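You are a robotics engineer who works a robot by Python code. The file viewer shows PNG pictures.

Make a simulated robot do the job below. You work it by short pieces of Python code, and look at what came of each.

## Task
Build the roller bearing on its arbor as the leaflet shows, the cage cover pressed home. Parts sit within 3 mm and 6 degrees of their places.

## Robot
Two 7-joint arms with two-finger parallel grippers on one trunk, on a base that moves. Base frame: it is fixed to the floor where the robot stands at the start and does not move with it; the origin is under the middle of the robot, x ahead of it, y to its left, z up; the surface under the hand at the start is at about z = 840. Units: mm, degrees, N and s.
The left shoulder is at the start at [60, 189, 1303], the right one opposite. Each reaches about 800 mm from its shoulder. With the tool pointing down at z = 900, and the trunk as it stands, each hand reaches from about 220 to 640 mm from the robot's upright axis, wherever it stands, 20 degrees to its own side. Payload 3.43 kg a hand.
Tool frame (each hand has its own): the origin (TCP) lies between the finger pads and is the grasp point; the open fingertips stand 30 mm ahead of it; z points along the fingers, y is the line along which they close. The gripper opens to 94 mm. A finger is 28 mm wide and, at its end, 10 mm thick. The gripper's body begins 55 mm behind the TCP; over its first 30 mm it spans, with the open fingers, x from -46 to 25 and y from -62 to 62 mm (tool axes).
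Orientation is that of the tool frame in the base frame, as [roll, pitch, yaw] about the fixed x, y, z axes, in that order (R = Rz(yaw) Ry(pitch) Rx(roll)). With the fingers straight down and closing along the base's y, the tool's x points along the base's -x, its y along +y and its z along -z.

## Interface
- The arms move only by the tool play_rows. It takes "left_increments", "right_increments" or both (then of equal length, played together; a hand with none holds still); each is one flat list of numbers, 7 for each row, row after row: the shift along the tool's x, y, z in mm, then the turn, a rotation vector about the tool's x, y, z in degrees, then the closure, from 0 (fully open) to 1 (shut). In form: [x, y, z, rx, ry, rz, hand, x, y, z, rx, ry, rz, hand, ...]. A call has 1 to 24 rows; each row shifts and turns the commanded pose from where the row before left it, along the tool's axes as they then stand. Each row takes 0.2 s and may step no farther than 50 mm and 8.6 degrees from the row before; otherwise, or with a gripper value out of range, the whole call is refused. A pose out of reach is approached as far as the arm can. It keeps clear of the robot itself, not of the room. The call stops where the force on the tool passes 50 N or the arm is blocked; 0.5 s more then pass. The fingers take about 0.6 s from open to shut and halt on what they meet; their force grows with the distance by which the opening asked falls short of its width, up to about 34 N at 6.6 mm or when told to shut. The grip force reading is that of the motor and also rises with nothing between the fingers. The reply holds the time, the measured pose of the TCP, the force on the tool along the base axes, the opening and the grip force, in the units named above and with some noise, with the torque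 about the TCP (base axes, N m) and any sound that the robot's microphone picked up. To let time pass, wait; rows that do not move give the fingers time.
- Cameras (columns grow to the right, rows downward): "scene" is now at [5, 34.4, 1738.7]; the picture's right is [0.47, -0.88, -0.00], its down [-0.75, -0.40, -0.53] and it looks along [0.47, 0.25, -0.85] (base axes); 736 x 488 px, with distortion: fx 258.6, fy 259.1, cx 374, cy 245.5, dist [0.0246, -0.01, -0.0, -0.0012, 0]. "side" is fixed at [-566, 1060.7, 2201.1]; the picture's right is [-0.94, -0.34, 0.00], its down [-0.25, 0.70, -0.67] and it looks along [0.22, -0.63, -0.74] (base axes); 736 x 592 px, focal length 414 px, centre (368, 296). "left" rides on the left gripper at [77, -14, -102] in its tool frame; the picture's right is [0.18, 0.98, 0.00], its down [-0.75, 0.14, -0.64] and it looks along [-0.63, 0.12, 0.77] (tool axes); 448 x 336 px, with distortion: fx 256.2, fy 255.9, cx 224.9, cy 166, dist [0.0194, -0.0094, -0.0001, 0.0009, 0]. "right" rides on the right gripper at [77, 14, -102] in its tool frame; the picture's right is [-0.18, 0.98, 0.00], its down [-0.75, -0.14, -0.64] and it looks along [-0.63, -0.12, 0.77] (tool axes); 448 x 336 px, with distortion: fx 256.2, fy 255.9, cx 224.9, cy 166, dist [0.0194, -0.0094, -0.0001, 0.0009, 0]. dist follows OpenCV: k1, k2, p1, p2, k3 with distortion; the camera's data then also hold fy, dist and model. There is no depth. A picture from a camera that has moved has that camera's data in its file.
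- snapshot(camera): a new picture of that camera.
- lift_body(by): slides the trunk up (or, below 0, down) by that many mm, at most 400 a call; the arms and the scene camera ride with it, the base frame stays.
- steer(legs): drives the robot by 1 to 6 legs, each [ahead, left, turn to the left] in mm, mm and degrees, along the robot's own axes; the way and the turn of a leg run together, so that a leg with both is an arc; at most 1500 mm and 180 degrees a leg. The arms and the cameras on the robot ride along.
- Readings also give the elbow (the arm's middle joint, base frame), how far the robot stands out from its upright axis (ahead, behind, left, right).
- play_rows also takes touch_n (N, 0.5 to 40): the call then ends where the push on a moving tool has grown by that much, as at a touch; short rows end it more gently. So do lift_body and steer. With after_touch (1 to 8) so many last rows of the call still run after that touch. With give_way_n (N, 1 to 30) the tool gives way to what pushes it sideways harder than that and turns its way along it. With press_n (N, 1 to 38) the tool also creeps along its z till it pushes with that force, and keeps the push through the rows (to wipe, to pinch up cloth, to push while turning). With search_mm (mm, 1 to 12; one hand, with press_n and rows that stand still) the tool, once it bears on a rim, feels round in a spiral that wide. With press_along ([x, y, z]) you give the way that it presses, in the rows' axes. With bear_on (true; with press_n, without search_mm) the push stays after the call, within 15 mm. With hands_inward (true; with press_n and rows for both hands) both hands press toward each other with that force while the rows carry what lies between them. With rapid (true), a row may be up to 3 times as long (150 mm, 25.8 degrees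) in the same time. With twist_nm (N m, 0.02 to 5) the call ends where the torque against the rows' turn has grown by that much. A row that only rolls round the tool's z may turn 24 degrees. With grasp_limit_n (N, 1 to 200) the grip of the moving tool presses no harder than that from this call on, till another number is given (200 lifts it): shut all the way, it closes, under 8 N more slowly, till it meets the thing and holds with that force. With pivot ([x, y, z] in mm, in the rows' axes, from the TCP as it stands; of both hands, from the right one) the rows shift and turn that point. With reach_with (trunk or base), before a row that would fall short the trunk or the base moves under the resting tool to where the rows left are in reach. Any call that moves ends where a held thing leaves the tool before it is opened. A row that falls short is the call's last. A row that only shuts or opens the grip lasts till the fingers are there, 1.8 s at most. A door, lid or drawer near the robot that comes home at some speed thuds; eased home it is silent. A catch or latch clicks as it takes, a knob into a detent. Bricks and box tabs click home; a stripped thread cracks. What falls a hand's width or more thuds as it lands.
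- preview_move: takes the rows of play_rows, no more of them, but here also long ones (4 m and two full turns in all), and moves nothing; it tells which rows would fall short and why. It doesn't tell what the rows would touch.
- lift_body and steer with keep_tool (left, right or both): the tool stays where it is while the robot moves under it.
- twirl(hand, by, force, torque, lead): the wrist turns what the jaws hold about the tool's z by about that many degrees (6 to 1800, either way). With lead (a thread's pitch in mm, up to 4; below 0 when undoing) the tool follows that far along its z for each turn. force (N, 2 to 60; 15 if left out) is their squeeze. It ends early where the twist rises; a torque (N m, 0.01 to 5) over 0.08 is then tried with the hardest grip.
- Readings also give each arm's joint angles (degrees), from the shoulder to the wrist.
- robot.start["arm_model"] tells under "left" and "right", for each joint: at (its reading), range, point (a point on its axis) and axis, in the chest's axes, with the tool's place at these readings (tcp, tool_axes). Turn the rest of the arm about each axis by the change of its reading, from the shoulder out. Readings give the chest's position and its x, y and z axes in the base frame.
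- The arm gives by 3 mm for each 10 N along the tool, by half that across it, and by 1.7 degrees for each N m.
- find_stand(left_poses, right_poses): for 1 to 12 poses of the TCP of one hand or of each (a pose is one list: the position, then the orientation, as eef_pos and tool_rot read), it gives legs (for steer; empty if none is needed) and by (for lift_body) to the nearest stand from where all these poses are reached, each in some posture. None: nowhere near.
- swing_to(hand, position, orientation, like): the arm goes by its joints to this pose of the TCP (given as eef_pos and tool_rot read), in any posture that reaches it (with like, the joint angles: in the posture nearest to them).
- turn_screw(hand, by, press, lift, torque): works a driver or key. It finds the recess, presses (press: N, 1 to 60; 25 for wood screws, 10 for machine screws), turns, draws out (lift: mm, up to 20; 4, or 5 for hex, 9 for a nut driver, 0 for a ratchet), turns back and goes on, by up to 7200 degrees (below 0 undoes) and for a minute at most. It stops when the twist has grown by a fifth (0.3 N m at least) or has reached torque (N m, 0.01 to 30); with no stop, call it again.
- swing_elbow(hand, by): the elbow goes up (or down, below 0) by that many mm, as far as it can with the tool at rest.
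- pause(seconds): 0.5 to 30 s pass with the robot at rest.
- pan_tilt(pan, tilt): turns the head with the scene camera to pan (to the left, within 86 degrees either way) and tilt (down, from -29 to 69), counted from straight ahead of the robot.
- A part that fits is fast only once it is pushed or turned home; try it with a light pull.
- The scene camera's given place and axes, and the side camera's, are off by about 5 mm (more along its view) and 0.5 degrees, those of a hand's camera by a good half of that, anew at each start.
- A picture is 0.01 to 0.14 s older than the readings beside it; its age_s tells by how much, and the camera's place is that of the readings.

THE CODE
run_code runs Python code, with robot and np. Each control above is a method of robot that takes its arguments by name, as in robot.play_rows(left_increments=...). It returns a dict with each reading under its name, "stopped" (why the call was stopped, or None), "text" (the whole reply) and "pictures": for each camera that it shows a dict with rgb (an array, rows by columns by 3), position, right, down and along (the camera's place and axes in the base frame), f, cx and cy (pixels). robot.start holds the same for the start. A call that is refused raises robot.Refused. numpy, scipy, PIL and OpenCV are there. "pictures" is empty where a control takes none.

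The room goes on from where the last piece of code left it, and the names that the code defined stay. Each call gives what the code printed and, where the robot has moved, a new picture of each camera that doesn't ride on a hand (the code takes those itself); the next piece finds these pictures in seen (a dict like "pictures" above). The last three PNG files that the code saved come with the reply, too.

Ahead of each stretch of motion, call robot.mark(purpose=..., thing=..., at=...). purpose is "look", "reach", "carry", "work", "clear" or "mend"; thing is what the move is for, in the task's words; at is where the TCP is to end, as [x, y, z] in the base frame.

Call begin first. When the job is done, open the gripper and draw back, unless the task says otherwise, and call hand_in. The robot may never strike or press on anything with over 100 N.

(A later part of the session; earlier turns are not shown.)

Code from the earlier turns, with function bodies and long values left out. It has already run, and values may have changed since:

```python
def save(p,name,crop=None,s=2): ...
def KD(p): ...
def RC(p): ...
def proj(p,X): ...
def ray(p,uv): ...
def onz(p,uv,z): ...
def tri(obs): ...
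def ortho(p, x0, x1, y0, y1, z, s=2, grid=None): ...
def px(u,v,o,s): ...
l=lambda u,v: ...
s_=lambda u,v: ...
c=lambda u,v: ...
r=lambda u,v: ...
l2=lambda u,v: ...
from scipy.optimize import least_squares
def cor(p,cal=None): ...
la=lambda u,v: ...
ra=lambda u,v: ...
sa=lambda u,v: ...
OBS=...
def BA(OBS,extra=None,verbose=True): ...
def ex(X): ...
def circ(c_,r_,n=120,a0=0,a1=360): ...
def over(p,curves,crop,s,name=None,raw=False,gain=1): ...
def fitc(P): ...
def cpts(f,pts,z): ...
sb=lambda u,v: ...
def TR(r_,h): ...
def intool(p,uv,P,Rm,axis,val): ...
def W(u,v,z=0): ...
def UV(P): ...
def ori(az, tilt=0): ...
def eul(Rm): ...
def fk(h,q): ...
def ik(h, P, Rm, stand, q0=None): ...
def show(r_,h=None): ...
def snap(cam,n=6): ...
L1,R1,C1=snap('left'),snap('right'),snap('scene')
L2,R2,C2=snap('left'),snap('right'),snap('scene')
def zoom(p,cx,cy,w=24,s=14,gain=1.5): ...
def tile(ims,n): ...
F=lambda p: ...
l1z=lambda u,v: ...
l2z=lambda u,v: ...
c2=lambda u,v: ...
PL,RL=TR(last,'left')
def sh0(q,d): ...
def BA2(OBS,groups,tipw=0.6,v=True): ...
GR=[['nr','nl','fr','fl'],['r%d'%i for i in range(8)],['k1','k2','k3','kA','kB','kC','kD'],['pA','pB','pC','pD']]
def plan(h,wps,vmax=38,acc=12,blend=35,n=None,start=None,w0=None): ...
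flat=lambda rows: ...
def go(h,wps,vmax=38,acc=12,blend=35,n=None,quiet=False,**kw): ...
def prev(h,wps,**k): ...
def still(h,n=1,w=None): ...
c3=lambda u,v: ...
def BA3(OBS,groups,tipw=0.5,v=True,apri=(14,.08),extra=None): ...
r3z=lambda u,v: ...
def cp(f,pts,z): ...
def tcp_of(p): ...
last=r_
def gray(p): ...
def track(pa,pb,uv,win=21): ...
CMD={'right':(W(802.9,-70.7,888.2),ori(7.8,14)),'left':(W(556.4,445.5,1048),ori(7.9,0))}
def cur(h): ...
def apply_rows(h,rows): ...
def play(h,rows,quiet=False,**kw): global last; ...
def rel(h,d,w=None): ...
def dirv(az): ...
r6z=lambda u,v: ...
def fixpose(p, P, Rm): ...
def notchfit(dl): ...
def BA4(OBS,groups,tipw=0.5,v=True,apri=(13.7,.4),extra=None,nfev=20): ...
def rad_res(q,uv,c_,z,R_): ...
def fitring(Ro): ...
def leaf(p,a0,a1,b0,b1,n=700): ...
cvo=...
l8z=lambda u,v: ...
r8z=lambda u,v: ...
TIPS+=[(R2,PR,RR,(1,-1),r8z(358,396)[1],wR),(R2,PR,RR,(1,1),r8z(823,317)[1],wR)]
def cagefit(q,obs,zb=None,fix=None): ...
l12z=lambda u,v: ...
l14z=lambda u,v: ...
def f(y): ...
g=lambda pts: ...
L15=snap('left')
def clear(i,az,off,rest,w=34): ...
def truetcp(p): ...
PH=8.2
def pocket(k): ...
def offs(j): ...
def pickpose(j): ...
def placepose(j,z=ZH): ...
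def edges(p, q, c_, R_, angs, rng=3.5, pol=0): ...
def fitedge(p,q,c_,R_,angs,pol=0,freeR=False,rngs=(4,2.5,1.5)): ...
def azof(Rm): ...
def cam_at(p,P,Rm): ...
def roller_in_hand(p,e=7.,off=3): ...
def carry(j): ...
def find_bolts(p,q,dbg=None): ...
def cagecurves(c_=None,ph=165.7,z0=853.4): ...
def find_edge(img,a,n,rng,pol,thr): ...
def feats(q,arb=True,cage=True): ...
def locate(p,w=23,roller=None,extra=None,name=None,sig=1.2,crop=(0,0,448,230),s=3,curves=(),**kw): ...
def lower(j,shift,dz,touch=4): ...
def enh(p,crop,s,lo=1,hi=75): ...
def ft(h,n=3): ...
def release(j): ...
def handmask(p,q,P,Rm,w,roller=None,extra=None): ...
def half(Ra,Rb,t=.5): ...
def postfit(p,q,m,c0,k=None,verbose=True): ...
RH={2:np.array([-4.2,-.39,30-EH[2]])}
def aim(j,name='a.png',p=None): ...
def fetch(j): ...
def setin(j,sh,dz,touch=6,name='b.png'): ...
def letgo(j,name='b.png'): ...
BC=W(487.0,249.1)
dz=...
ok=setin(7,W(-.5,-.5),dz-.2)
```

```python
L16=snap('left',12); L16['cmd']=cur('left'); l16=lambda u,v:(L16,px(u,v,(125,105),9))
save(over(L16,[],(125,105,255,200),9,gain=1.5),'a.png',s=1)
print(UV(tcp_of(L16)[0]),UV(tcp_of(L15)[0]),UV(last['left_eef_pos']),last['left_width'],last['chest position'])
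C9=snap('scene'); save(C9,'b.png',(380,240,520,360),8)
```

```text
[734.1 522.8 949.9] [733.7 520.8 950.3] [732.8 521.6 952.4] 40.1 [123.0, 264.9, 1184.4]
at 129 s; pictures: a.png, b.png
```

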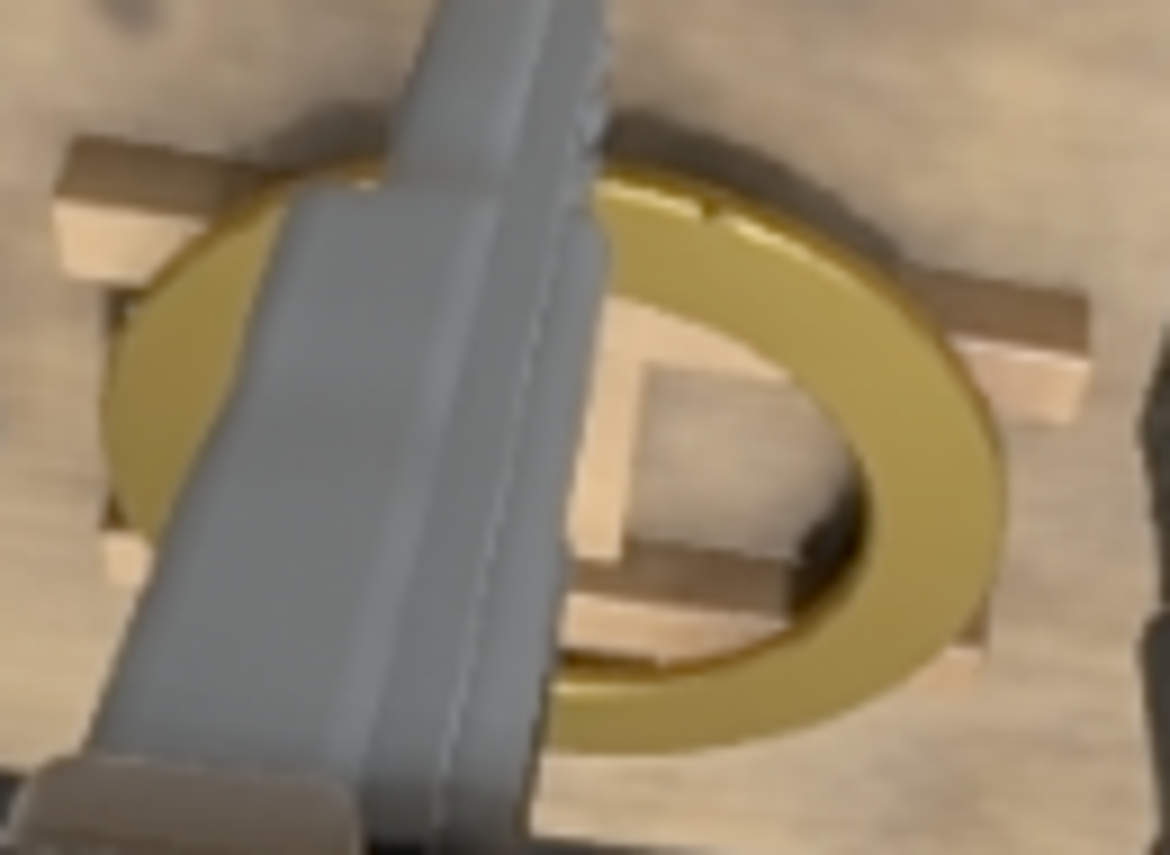

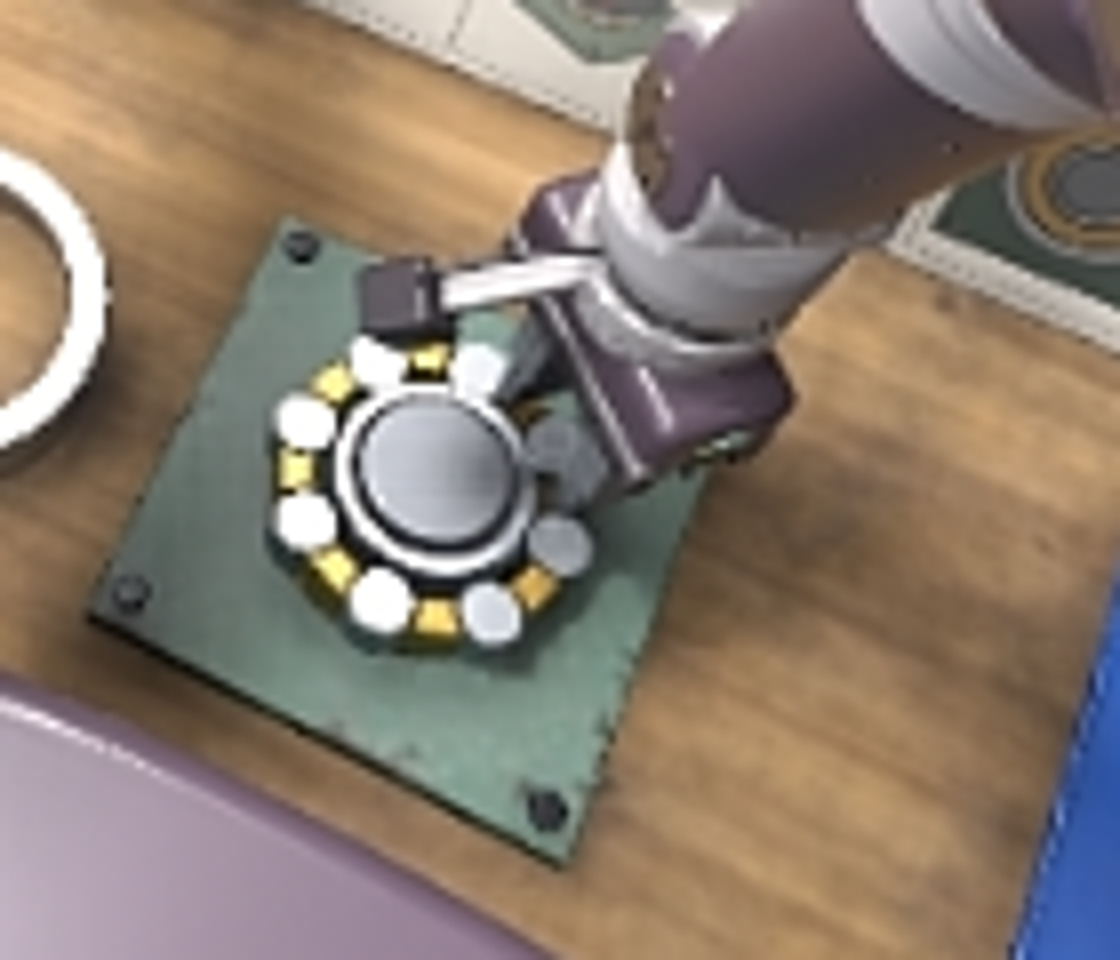

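```python
l15b=lambda u,v:(L15,px(u,v,(140,100),8))
TIPS+=[(L2,PL,RL,(1,-1),l15b(419,24)[1],40.1),(L2,PL,RL,(1,1),l15b(986,124)[1],40.1),(L2,PL,RL,(-1,1),l15b(893,425)[1],40.1)]
OBS['kC'].append(l16(127,8))
OBS['rlA']=[l16(73,136),l1z(137,771),l2z(63,963)]; OBS['rlB']=[l16(1088,292),l1z(568,829),l2z(647,1037)]; GR[2]+=['rlA','rlB']
OBS['rlC']=[l16(54,199),l1z(133,793)]; OBS['rlD']=[l16(1090,355),l1z(569,850)]; OBS['rlE']=[l16(1076,423),l1z(561,880)]; OBS['rlF']=[l16(102,531),l1z(111,953)]
GR.append(['rlC','rlD','rlE','rlF'])
cal2,X2,aux=BA4(OBS,GR,v=False); print({k:v.round(2).tolist() for k,v in cal2.items()},aux.round(2)); print({n:UV(X2[n]).tolist() for n in X2 if n[:2] in('rl','kC','ar','fr','nl')})
q=L16['ba']; g=lambda pts:[l16(*a)[1] for a in pts]
co=g([(100,410),(125,320),(200,250),(270,208),(640,190),(760,228),(880,295),(975,395),(1006,500),(985,600),(900,685),(780,738),(650,754),(560,748),(130,520)])
ci=g([(620,298),(720,330),(800,378),(860,450),(876,520),(850,600),(760,668),(640,692),(560,688)])
cb=g([(620,160),(720,180),(820,225),(900,275),(260,183),(350,160)]); cib=g([(560,668),(640,672),(740,650),(820,600),(860,545)])
for z in (857,859,861): print(z,[(UV(a[0]).tolist(),float(a[1]),float(a[2])) for a in (fitc(onz(q,co,z)),fitc(onz(q,ci,z)),fitc(onz(L1['ba'],cvo,z)))])
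for z in (851,853,855): print(z,[(UV(a[0]).tolist(),float(a[1]),float(a[2])) for a in (fitc(onz(q,cb+cib[:0],z)),)], (rad_res(q,cb,W(855.5,497.5),z,55.3)).round(1),rad_res(q,cib,W(855.5,497.5),z,39).round(1))
print(UV(onz(q,l16(980,655)[1],X2['rlC'][2])),UV(onz(q,l16(968,695)[1],X2['rlC'][2])),UV(onz(q,l16(645,365)[1],X2['rlC'][2])))
for t in (14,16,18,20):
    print(t); prev('left',[(W(820,544,915),ori(7.8,t)),(W(849,544.5,884),ori(7.8,t))])
```

```text
{'side': [1.1, 1.02, 2.75, -0.41, 0.27, -0.08], 'scene': [0.89, 1.93, -0.34, 0.08, 0.37, -0.23], 'left': [0.81, -1.16, -4.38, 0.03, 0.32, 0.06], 'right': [-1.34, 0.32, -1.67, -0.09, 0.22, -0.13]} [-3.100e-01  2.000e-01 -2.000e-02  1.390e+01  2.997e+01  4.799e+01
  2.422e+01 -6.416e+01  3.990e+01  2.190e+01  1.276e+01  1.025e+01
  5.490e+00  0.000e+00]
{'nl': [406.0, 331.6, 856.6], 'fr': [569.0, 167.9, 856.6], 'arb': [486.8, 250.1, 895.8], 'kC': [805.1, 445.4, 838.4], 'rlA': [826.2, 437.7, 838.4], 'rlB': [825.4, 558.0, 838.4], 'rlC': [825.9, 438.2, 848.8], 'rlD': [824.9, 557.7, 848.9], 'rlE': [836.9, 558.8, 848.9], 'rlF': [886.9, 438.4, 848.9]}
857 [([857.8, 498.4], 55.62, 0.28), ([858.4, 498.4], 39.6, 0.29), ([857.7, 498.4], 56.0, 0.56)]
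859 [([855.3, 498.4], 55.0, 0.28), ([855.9, 498.6], 39.16, 0.29), ([855.9, 498.0], 55.73, 0.55)]
861 [([852.8, 498.6], 54.39, 0.27), ([853.3, 498.6], 38.72, 0.29), ([854.0, 497.7], 55.46, 0.55)]
851 [([864.3, 498.6], 60.42, 0.26)] [-3.9 -2.7 -2.3 -1.2 -2.2 -3.4] [7.  7.4 5.8 3.2 1.3]
853 [([861.8, 498.8], 59.77, 0.26)] [-2.  -0.9 -0.7  0.1 -1.  -1.9] [4.1 4.7 3.5 1.6 0.5]
855 [([859.2, 498.8], 59.12, 0.26)] [-0.1  0.9  1.   1.5  0.3 -0.3] [ 1.2  1.9  1.2  0.1 -0.1]
[887.6 557.7 848.8] [897.6 558.1 848.8] [838.5 506.1 848.8]
14
7 rows left hand would fall short: row 7 (row 7: joint 6 at its end (1 is at the shoulder); short by 10.0 mm and 0.0 degrees; no clear posture reaches the last pose from here; it does with the base 100.0 mm ahead and 0.0 to the left; it does with the tool turned by [23.0, -18.0, 5.0] degrees about the base axes; with reach_with the robot looks for a place from which the rows are in reach)
16
7 rows every row is in reach
18
7 rows every row is in reach
20
7 rows every row is in reach
at 129 s; pictures: scene, side
```

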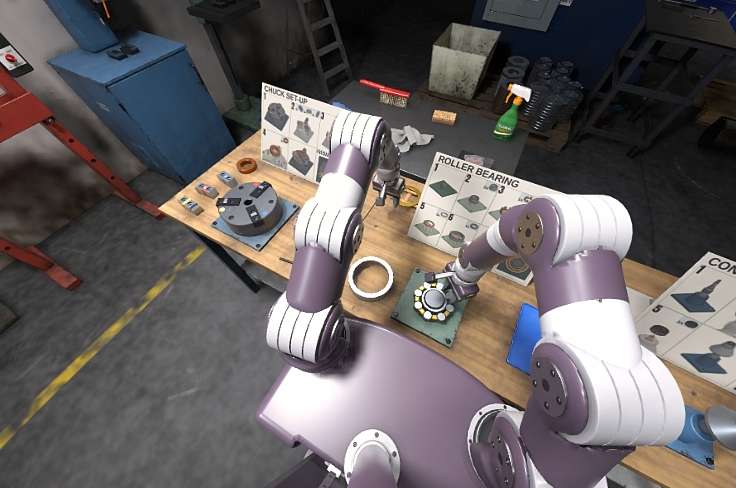

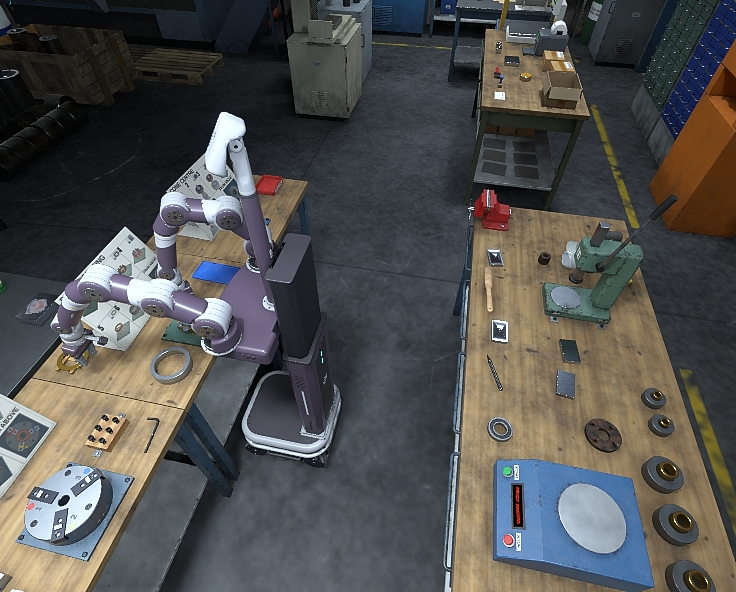

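```python
P0,Rm=cur('right')
wps=[(P0+[0,0,35],Rm,34),(W(505,165,975),ori(7.8+25,3),50),(W(487,135,985),ori(97.8,10),70)]
rows,_=plan('right',wps,vmax=42,acc=13,blend=40); print(len(rows),robot.preview_move(right_increments=flat(rows))['text'])
robot.mark(purpose='clear',thing='roller',at=list(wps[-1][0]))
r_=play('right',rows)
CMD['left']=(W(734,521.3,951),ori(7.8,12))
robot.mark(purpose='reach',thing='cage cover',at=list(W(852,545,882)))
r_=go('left',[(W(840,545,908),ori(7.8,18),34)],vmax=30,acc=10)
R15=snap('right'); R15['cmd']=cur('right'); L17=snap('left',10); L17['cmd']=cur('left'); L17['read']=np.array(r_['left_eef_pos'])
save(R15,'a.png',s=2.5); save(L17,'b.png',s=2.5); save(over(L17,[],(70,40,300,200),5.5,gain=1.5),'c.png',s=1)
```

```text
20 every row is in reach
stopped: None | t 133.5
right uvz [485.3 135.9 985.5] xyz [462.4, 200.5, 985.5] [-179.7, 9.8, -82.2] F [0.7, -0.1, -0.1] T [0.02, -0.03, -0.01] w 69.3 g 0.0 [-8.9, -2.0, 49.8, 109.6, 25.7, 22.7, -104.8]
["right joints allow a turn about the tool's z of: [300.0, -70.0]", 'robot x, y, heading: [117.1, 264.4, 8.2]']
cmd [487. 135. 985.]
stopped: None | t 135.5
left uvz [839.  543.6 908.7] xyz [757.5, 652.4, 908.7] [-179.7, 17.8, -172.4] F [-0.1, 0.5, 0.4] T [-0.03, 0.01, 0.02] w 34.0 g 0.1 [11.0, 82.6, -7.5, 45.4, 5.5, 42.1, -14.8]
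["left joints allow a turn about the tool's z of: [150.0, -180.0]", 'robot x, y, heading: [117.1, 264.4, 8.2]']
cmd [840. 545. 908.]
at 136 s; pictures: scene, side, a.png, b.png, c.png
```

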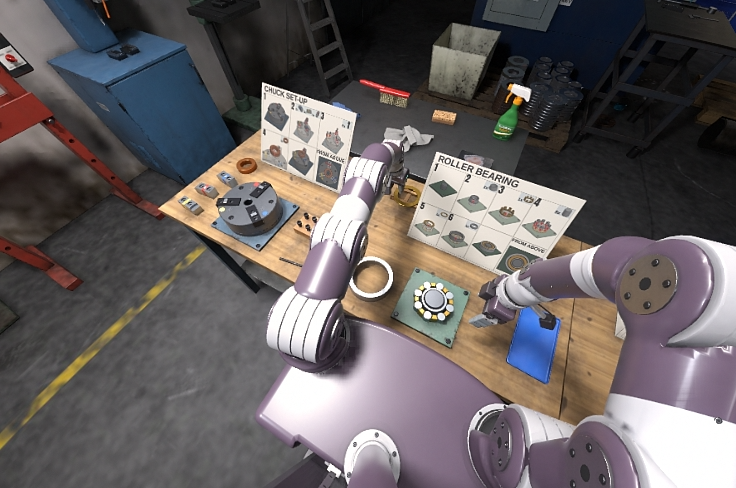

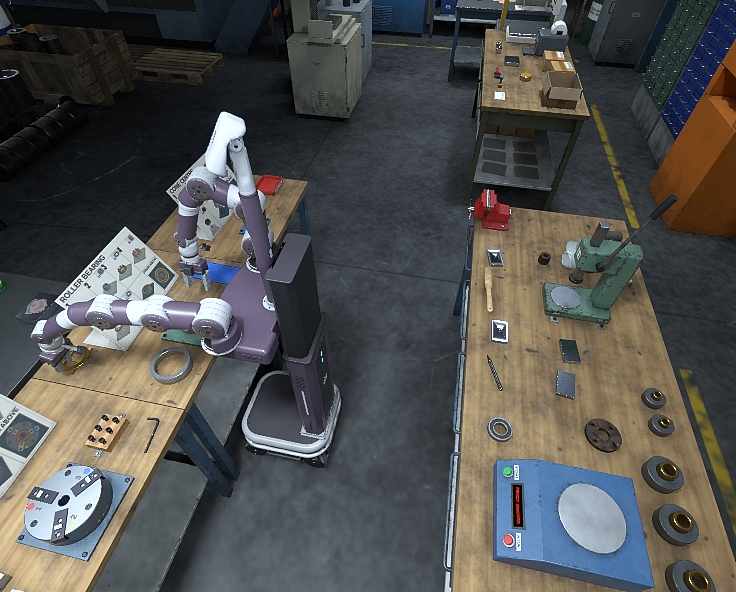

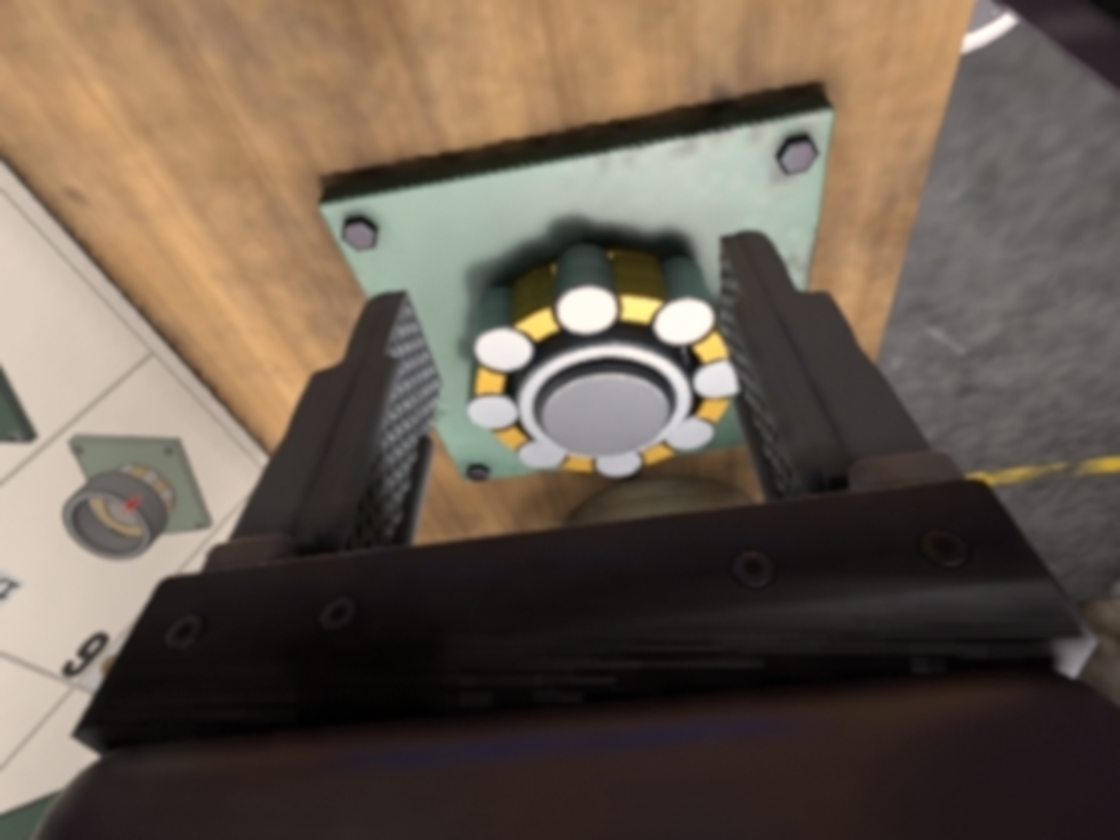

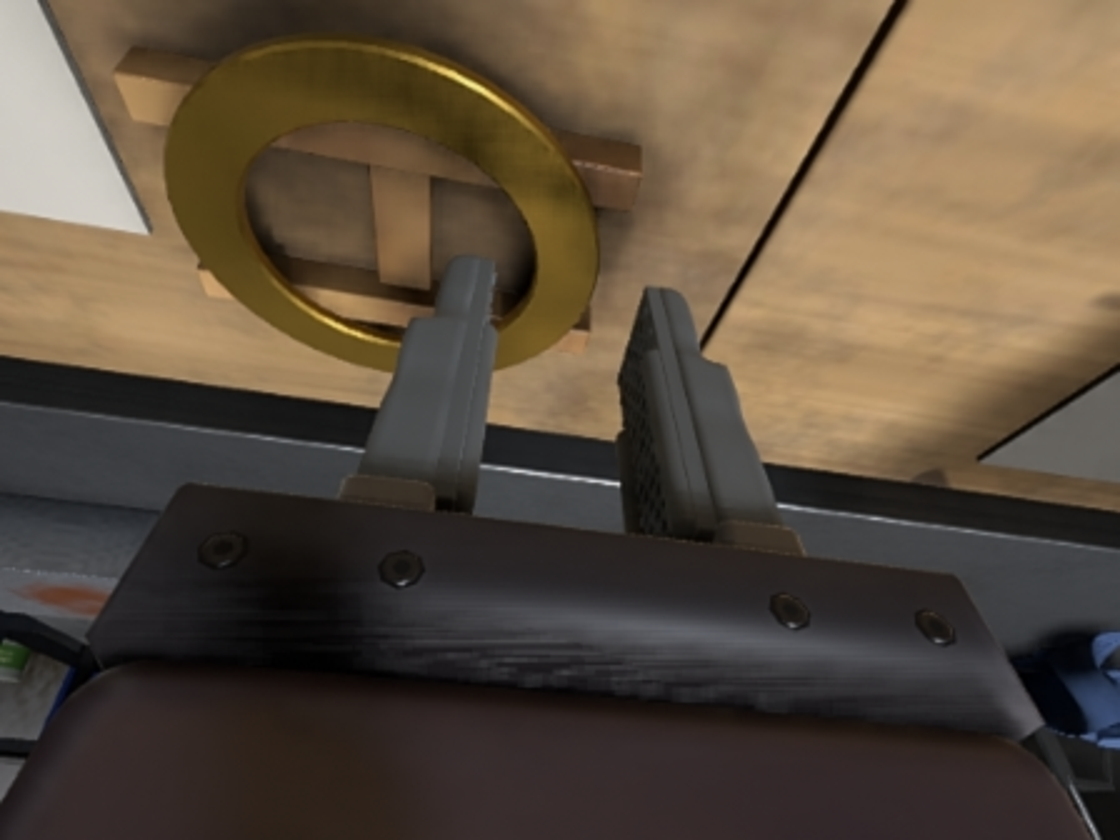

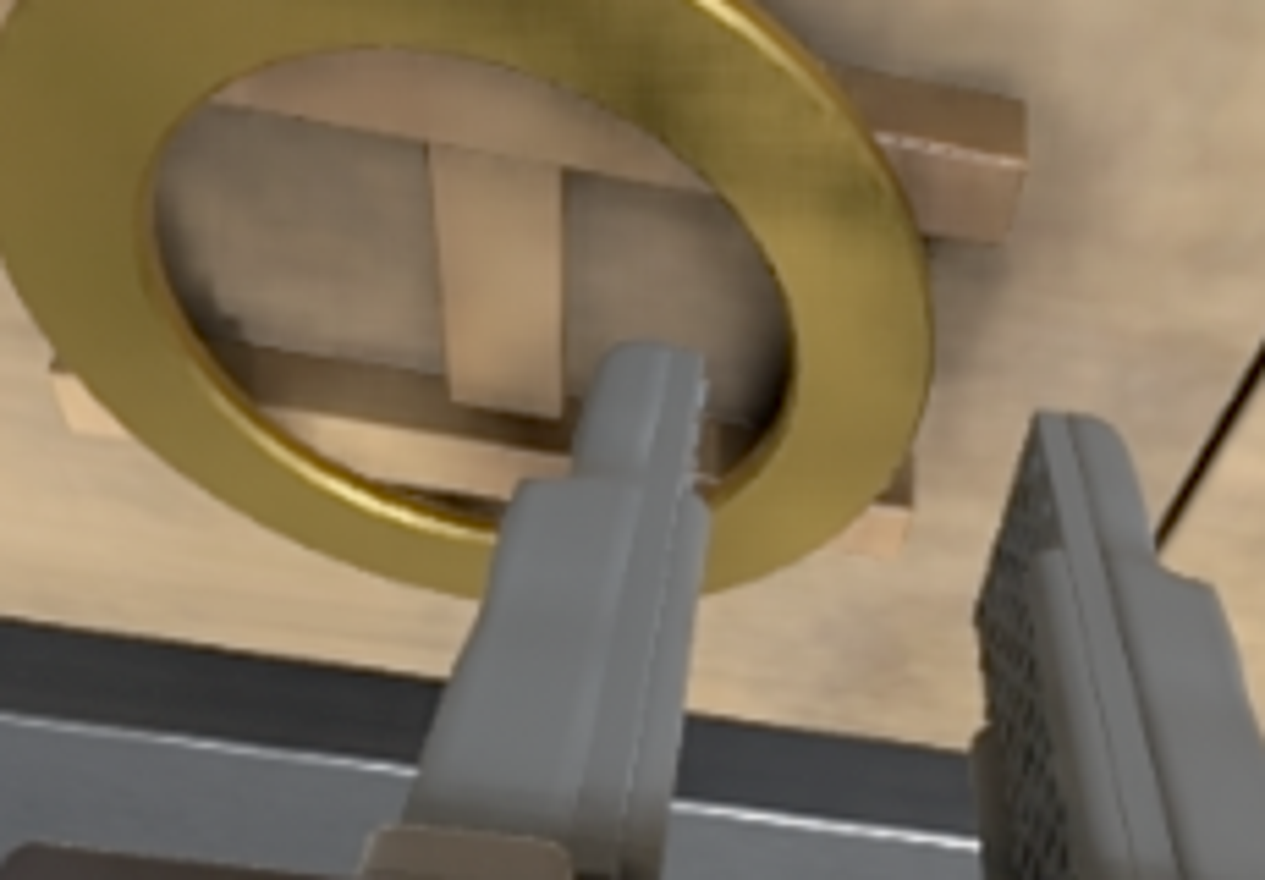

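```python
l17=F(L17); l17z=lambda u,v:(L17,px(u,v,(70,40),5.5))
OBS['rlA'].append(l17(133,47)); OBS['rlB'].append(l17z(1027,101)); OBS['rlC'].append(l17(113,73)); OBS['rlD'].append(l17z(1029,167)); OBS['rlE'].append(l17z(1003,245)); OBS['rlF'].append(l17z(50,368))
cal2,X2,aux=BA4(OBS,GR,v=False); print({k:v.round(2).tolist() for k,v in cal2.items()}); print({n:UV(X2[n]).tolist() for n in X2 if n[:2] in('rl','kC')})
print('tcp',UV(truetcp(L17)),UV(tcp_of(L17)[0]))
co17=[l17(*a)[1] for a in [(165,165),(185,235),(250,308),(330,353),(385,371)]]+[l17z(*a)[1] for a in [(120,420),(250,522),(400,580),(470,597),(720,592),(830,535),(905,450),(932,340),(915,240)]]
ci17=[l17z(*a)[1] for a in [(150,200),(190,112),(280,60),(390,46),(520,70),(640,128),(740,212),(790,310)]]
cb17=[l17(*a)[1] for a in [(215,62),(260,42),(325,33),(400,43),(470,70),(530,110)]]; cib17=[l17z(*a)[1] for a in [(157,230),(185,320),(260,412),(350,474),(440,508),(490,517),(740,465),(780,410)]]
def f(x):
    c_=x[:2]; zt,zb,Ro,Ri=x[2:]
    return np.r_[rad_res(L17['ba'],co17,c_,zt-.3,Ro),rad_res(L17['ba'],ci17,c_,zt-.3,Ri),rad_res(L16['ba'],co[4:],c_,zt-.3,Ro)*.6,rad_res(L16['ba'],ci[:4],c_,zt-.3,Ri)*.6,rad_res(L1['ba'],cvo,c_,zt-.3,Ro)*.4,rad_res(L17['ba'],cb17,c_,zb+.3,Ro),rad_res(L17['ba'],cib17,c_,zb+.3,Ri)]
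o=least_squares(f,[785,610,856,851,56,39.5]); print(UV(o.x[:3]),o.x[3:].round(2),o.fun.round(1)); COV=o.x
save(over(L17,[],(40,5,260,160),5.5,gain=1.6),'a.png',s=1)
```

```text
{'side': [0.89, 1.25, 3.6, -0.41, 0.27, -0.06], 'scene': [0.83, 1.92, -0.11, 0.08, 0.38, -0.23], 'left': [0.78, -1.19, -4.39, 0.01, 0.33, 0.07], 'right': [-1.32, 0.33, -1.68, -0.09, 0.21, -0.12]}
{'kC': [805.4, 445.4, 838.3], 'rlA': [826.6, 437.9, 838.3], 'rlB': [825.6, 558.2, 838.4], 'rlC': [827.0, 437.6, 848.2], 'rlD': [826.8, 558.6, 848.1], 'rlE': [837.9, 558.9, 848.2], 'rlF': [887.3, 438.1, 848.2]}
tcp [841.  544.4 907.6] [840.5 544.7 908.4]
[860.7 498.5 855.2] [851.94  56.21  38.95] [-0.5 -0.3 -0.3 -0.4  0.5 -0.2  1.5  0.2  0.2  0.2 -0.8 -0.7 -0.5 -0.3
 -0.5 -0.   0.   0.  -0.1 -0.1  0.4  0.2  0.1  0.1  0.1  0.1 -0.2  0.
  0.   0.5  0.3 -0.2  0.1  0.2  0.4  0.5  0.5 -0.2 -0.2  0.5  0.7  0.6
  0.  -0.2  0.   0.  -0.2 -0.3 -0.3  0.2 -0.1 -0.1 -0.   0.2  0.5 -0.6
 -0.3  0.2  0.6  0.3 -0.3 -0.3 -0.4]
at 136 s; pictures: a.png
```

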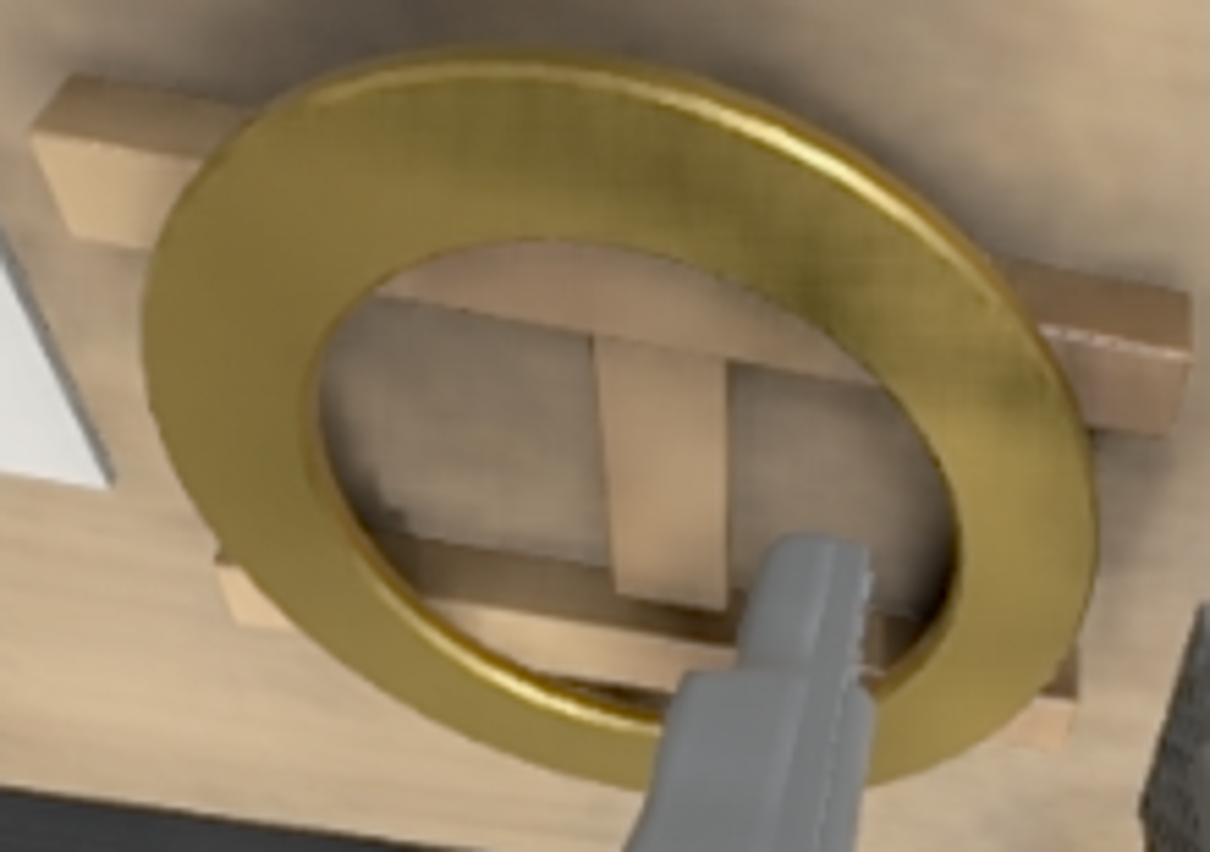

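```python
CMD['left']=((truetcp(L17)*2+L17['read']+cur('left')[0])/4,cur('left')[1]); print(UV(cur('left')[0]))
tg=W(855.2,545.2,878.6); wps=[(W(854,545.2,895),ori(7.8,18.5)),(tg,ori(7.8,18.5))]
prev('left',wps,vmax=10,acc=5,blend=10)
robot.mark(purpose='reach',thing='cage cover',at=list(tg))
r_=go('left',wps,vmax=10,acc=5,blend=10,touch_n=5)
L18=snap('left',8); L18['cmd']=cur('left'); L18['read']=np.array(r_['left_eef_pos']); print(UV(tcp_of(L18)[0]))
save(over(L18,[],(30,0,290,190),4.6,gain=1.6),'a.png',s=1)
```

```text
[840.2 544.3 908. ]
5 rows every row is in reach
stopped: None | t 137.7
left uvz [854.8 543.6 880. ] xyz [773.1, 654.6, 880.0] [-179.6, 18.7, -172.3] F [-0.4, 1.0, -0.4] T [-0.01, -0.01, -0.02] w 34.0 g 0.0 [10.8, 98.3, -12.0, 24.2, 4.9, 51.2, -13.6]
["left joints allow a turn about the tool's z of: [160.0, -180.0]", 'robot x, y, heading: [117.1, 264.4, 8.2]']
cmd [855.2 545.2 878.6]
[855.9 545.  878.9]
at 138 s; pictures: scene, side, a.png
```

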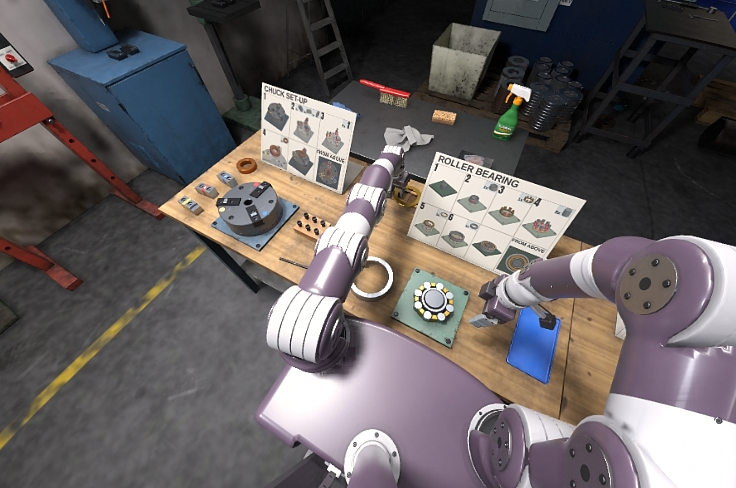

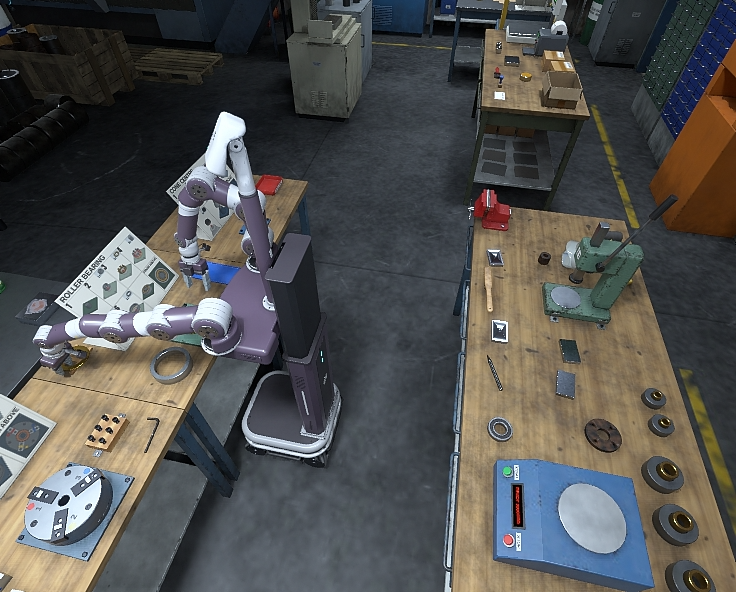

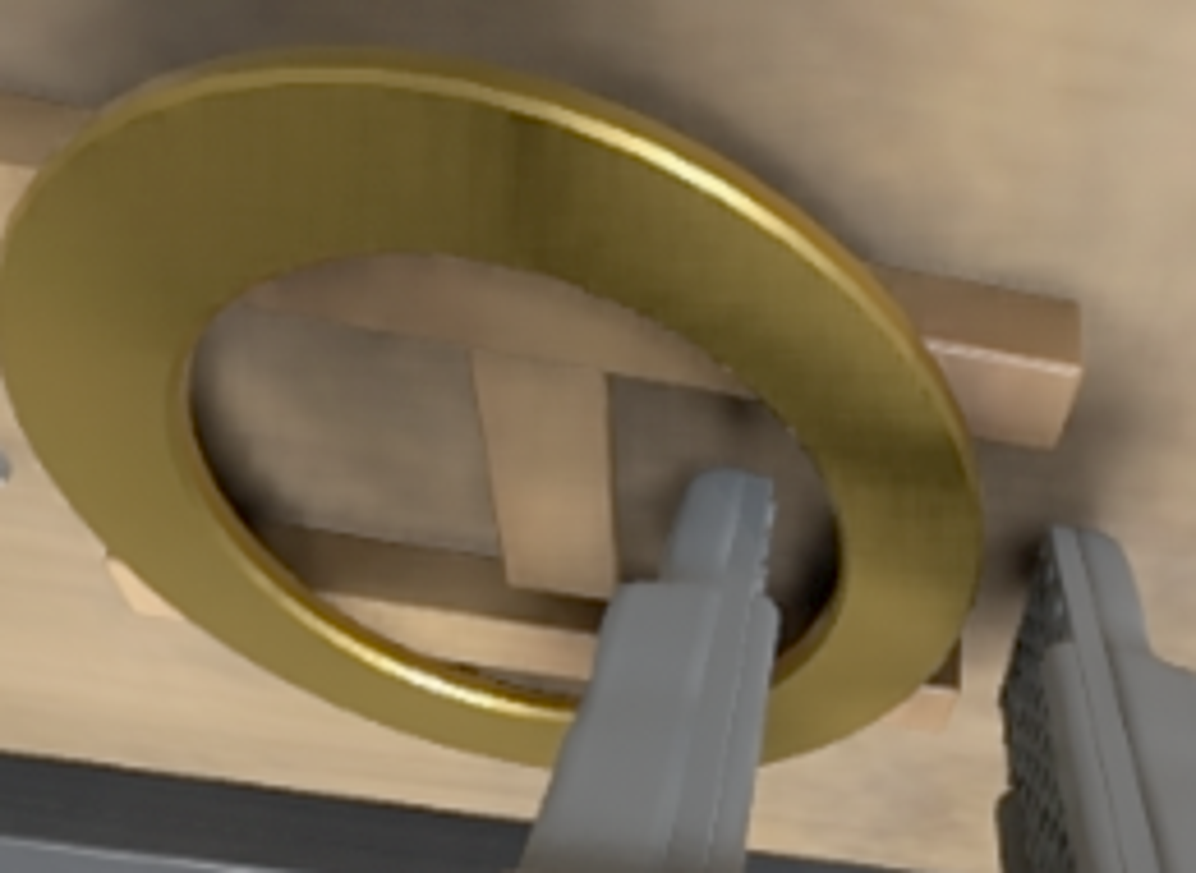

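```python
l18z=lambda u,v:(L18,px(u,v,(30,0),4.6)); g=lambda pts:[l18z(*a)[1] for a in pts]
for n,a in dict(rlB=(1079,301),rlD=(1082,370),rlE=(1056,448),rlF=(105,558)).items(): OBS[n].append(l18z(*a))
cal2,X2,aux=BA4(OBS,GR,v=False,nfev=10); q=L18['ba']; Pt=truetcp(L18); Rt=tcp_of(L18)[1]
co18=g([(20,405),(100,545),(220,652),(380,730),(540,768),(800,757),(900,705),(968,610),(984,520)]); ci18=g([(200,345),(250,288),(330,260),(420,252),(540,275),(660,328),(760,400),(825,485)])
cb18=g([(130,95),(240,55),(360,45),(500,68),(660,125),(800,215),(880,285)]); cib18=g([(190,410),(225,505),(310,595),(430,662),(560,700),(790,662),(832,600)])
def f(x):
    c_=x[:2]; zt,zb,Ro,Ri=x[2:]
    return np.r_[rad_res(q,co18,c_,zt-.3,Ro),rad_res(q,ci18,c_,zt-.3,Ri),rad_res(q,cb18,c_,zb+.3,Ro),rad_res(q,cib18,c_,zb+.3,Ri),rad_res(L17['ba'],co17,c_,zt-.3,Ro),rad_res(L17['ba'],ci17,c_,zt-.3,Ri),rad_res(L16['ba'],co[4:],c_,zt-.3,Ro)*.6,rad_res(L16['ba'],ci[:4],c_,zt-.3,Ri)*.6,rad_res(L1['ba'],cvo,c_,zt-.3,Ro)*.4]
o=least_squares(f,COV,loss='soft_l1',f_scale=.3); print(UV(o.x[:3]),o.x[3:].round(2),o.fun[:31].round(1)); COV=o.x
print('tcp',UV(Pt),'low corner',UV(Pt+Rt@[14,0,30]),'front corner',UV(Pt+Rt@[-14,0,30]),'rail',UV(X2['rlD']))
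```

```text
[859.9 498.6 855.9] [852.5   56.    38.84] [-1.1  0.6  2.5  2.2  0.6  0.3 -0.2 -0.6 -0.1 -0.6  0.1  0.   0.3  0.
 -0.3 -0.2  0.  -0.2  0.1  0.3  0.1  0.2 -0.1  0.2 -0.5 -0.3  0.1 -0.
  0.8  1.2 -0.2]
tcp [856.4 544.8 878.7] low corner [852.9 544.6 845.8] front corner [879.4 544.5 854.8] rail [832.  560.4 841.2]
at 138 s; pictures: none, as the robot has not moved
```

```python
for n in ('rlA','rlB','rlC','rlD','rlE','rlF'):
    a,e=tri([(cor(p),uv) for p,uv in OBS[n]]); print(n,UV(a),[x.tolist() for x in e])
cal2,X2,aux=BA4(OBS,GR,v=False,nfev=40); print({n:UV(X2[n]).tolist() for n in X2 if n[:2] in('rl','kC')}); q=L18['ba']; Pt=truetcp(L18)
for p in (L16,L17,L18): print(UV(truetcp(p)-tcp_of(p)[0]))
o=least_squares(f,COV,loss='soft_l1',f_scale=.3); print(UV(o.x[:3]),o.x[3:].round(2),o.fun[:31].round(1)); COV=o.x
save(over(dict(q,rgb=L18['rgb']),[circ(COV[:3],COV[4]),circ(COV[:3],COV[5]),circ([COV[0],COV[1],848.5],COV[4]),circ([COV[0],COV[1],848.5],COV[5])],(20,0,280,190),4.6,raw=True,gain=1.6),'a.png',s=1)
```

```text
rlA [827.3 437.6 837.3] [[-1.0, 0.3], [0.5, -0.1], [-0.3, -0.2], [1.0, 0.4]]
rlB [823.4 557.6 840.9] [[-0.5, 0.6], [0.8, 0.2], [-0.6, -0.4], [-0.5, -1.1], [0.4, 0.4]]
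rlC [828.2 437.  846.4] [[-1.7, -0.1], [0.4, 0.1], [1.9, -0.0]]
rlD [832.4 560.2 840.2] [[-0.5, -0.8], [0.7, 0.6], [-0.9, -0.7], [-0.8, -0.2]]
rlE [840.  559.5 845.1] [[-1.1, -0.7], [0.8, 0.7], [-0.3, -0.8], [-0.4, -0.6]]
rlF [886.5 437.9 848.9] [[-1.4, -0.2], [0.4, 0.2], [-0.3, -0.3], [1.5, -0.2]]
{'kC': [804.9, 445.4, 838.8], 'rlA': [825.8, 437.7, 838.7], 'rlB': [824.8, 558.0, 838.8], 'rlC': [825.5, 438.2, 849.8], 'rlD': [825.1, 558.1, 849.8], 'rlE': [836.1, 558.5, 849.8], 'rlF': [885.3, 438.5, 849.8]}
[-0.4 -1.1  1.1]
[-0.3 -0.4 -0.4]
[ 0.6  0.1 -0.5]
[859.5 498.6 856.4] [852.79  55.79  38.86] [-1.3  0.3  2.3  2.   0.3  0.1 -0.3 -0.6  0.  -0.9 -0.2 -0.1  0.2 -0.
 -0.3 -0.1  0.  -0.4 -0.1  0.2  0.   0.2 -0.1  0.2 -0.8 -0.5 -0.  -0.
  0.8  1.1 -0.3]
at 138 s; pictures: a.png
```

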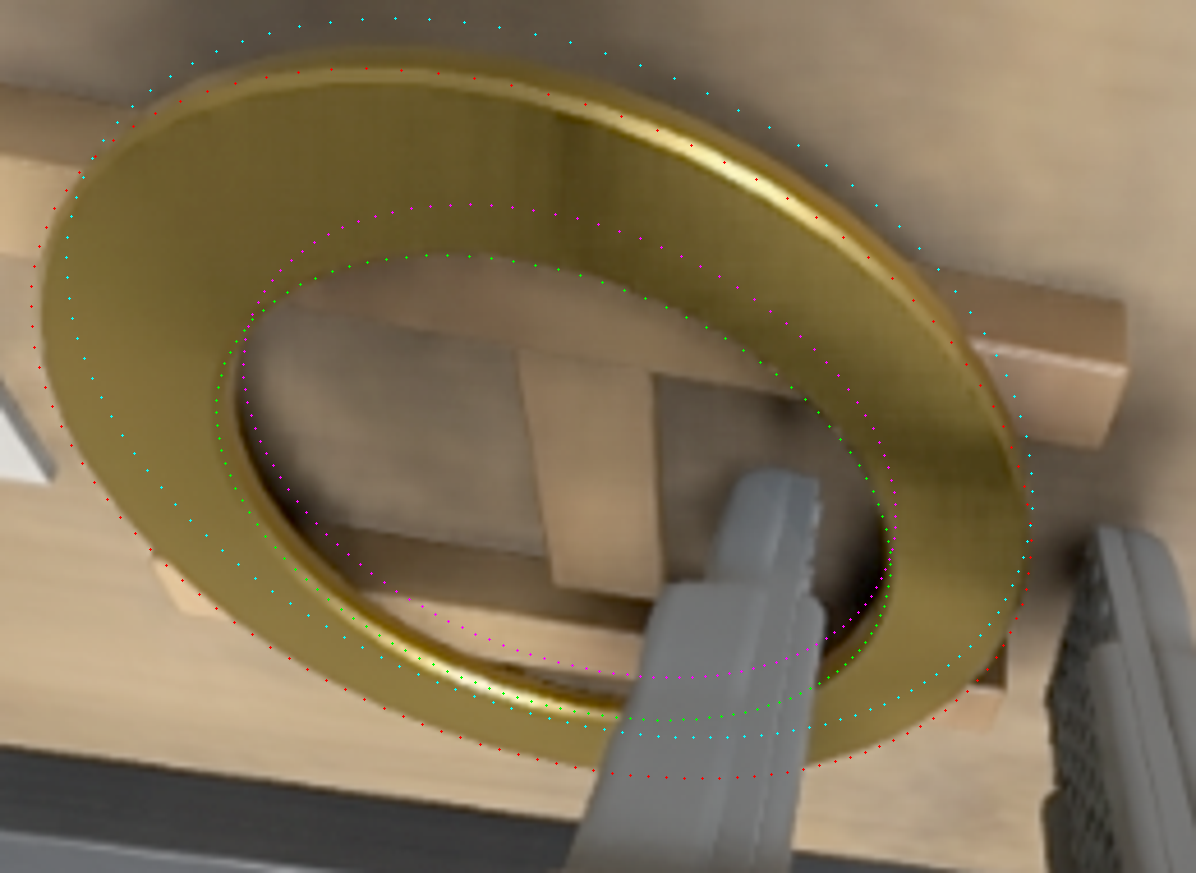

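```python
CMD['left']=(W(855.8,544.8,878.9),cur('left')[1])
robot.mark(purpose='reach',thing='cage cover',at=list(W(853.4,545.2,879.5)))
r_=play('left',[rel('left',W(-2.4,.4,.6),28)]+still('left',1,24)+still('left',2,5))
L19=snap('left',8); L19['cmd']=cur('left')
assert 14<r_['left_width']<22
robot.mark(purpose='carry',thing='cage cover',at=list(BC+W(-7,46.5,926)))
r_=play('left',[rel('left',W(-1,0,3)),rel('left',W(-2,0,6)),rel('left',W(-2,0,5))])
L20=snap('left',8); L20['cmd']=cur('left')
save(np.vstack([over(p,[],(20,0,280,180),3.6,gain=1.6) for p in (L19,L20)]),'a.png',s=1)
```

```text
stopped: None | t 138.9
left uvz [851.9 544.7 879.5] xyz [770.1, 655.3, 879.5] [-179.5, 18.7, -172.3] F [-0.2, 0.35, 0.06] T [-0.01, -0.07, 0.07] w 19.3 g 33.7 [11.0, 94.3, -10.4, 30.2, 5.4, 47.6, -14.2]
["left joints allow a turn about the tool's z of: [150.0, -180.0]", 'robot x, y, heading: [117.1, 264.4, 8.2]']
cmd [853.4 545.2 879.5]
stopped: None | t 140.1
left uvz [845.7 545.1 893.7] xyz [763.9, 654.8, 893.7] [-179.7, 18.5, -172.4] F [-0.6, -0.4, -1.5] T [0.05, 0.02, 0.02] w 17.9 g 33.3 [11.1, 86.8, -7.7, 39.8, 5.6, 43.0, -14.9]
["left joints allow a turn about the tool's z of: [150.0, -180.0]", 'robot x, y, heading: [117.1, 264.4, 8.2]']
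cmd [848.4 545.2 893.5]
at 140 s; pictures: scene, side, a.png
```

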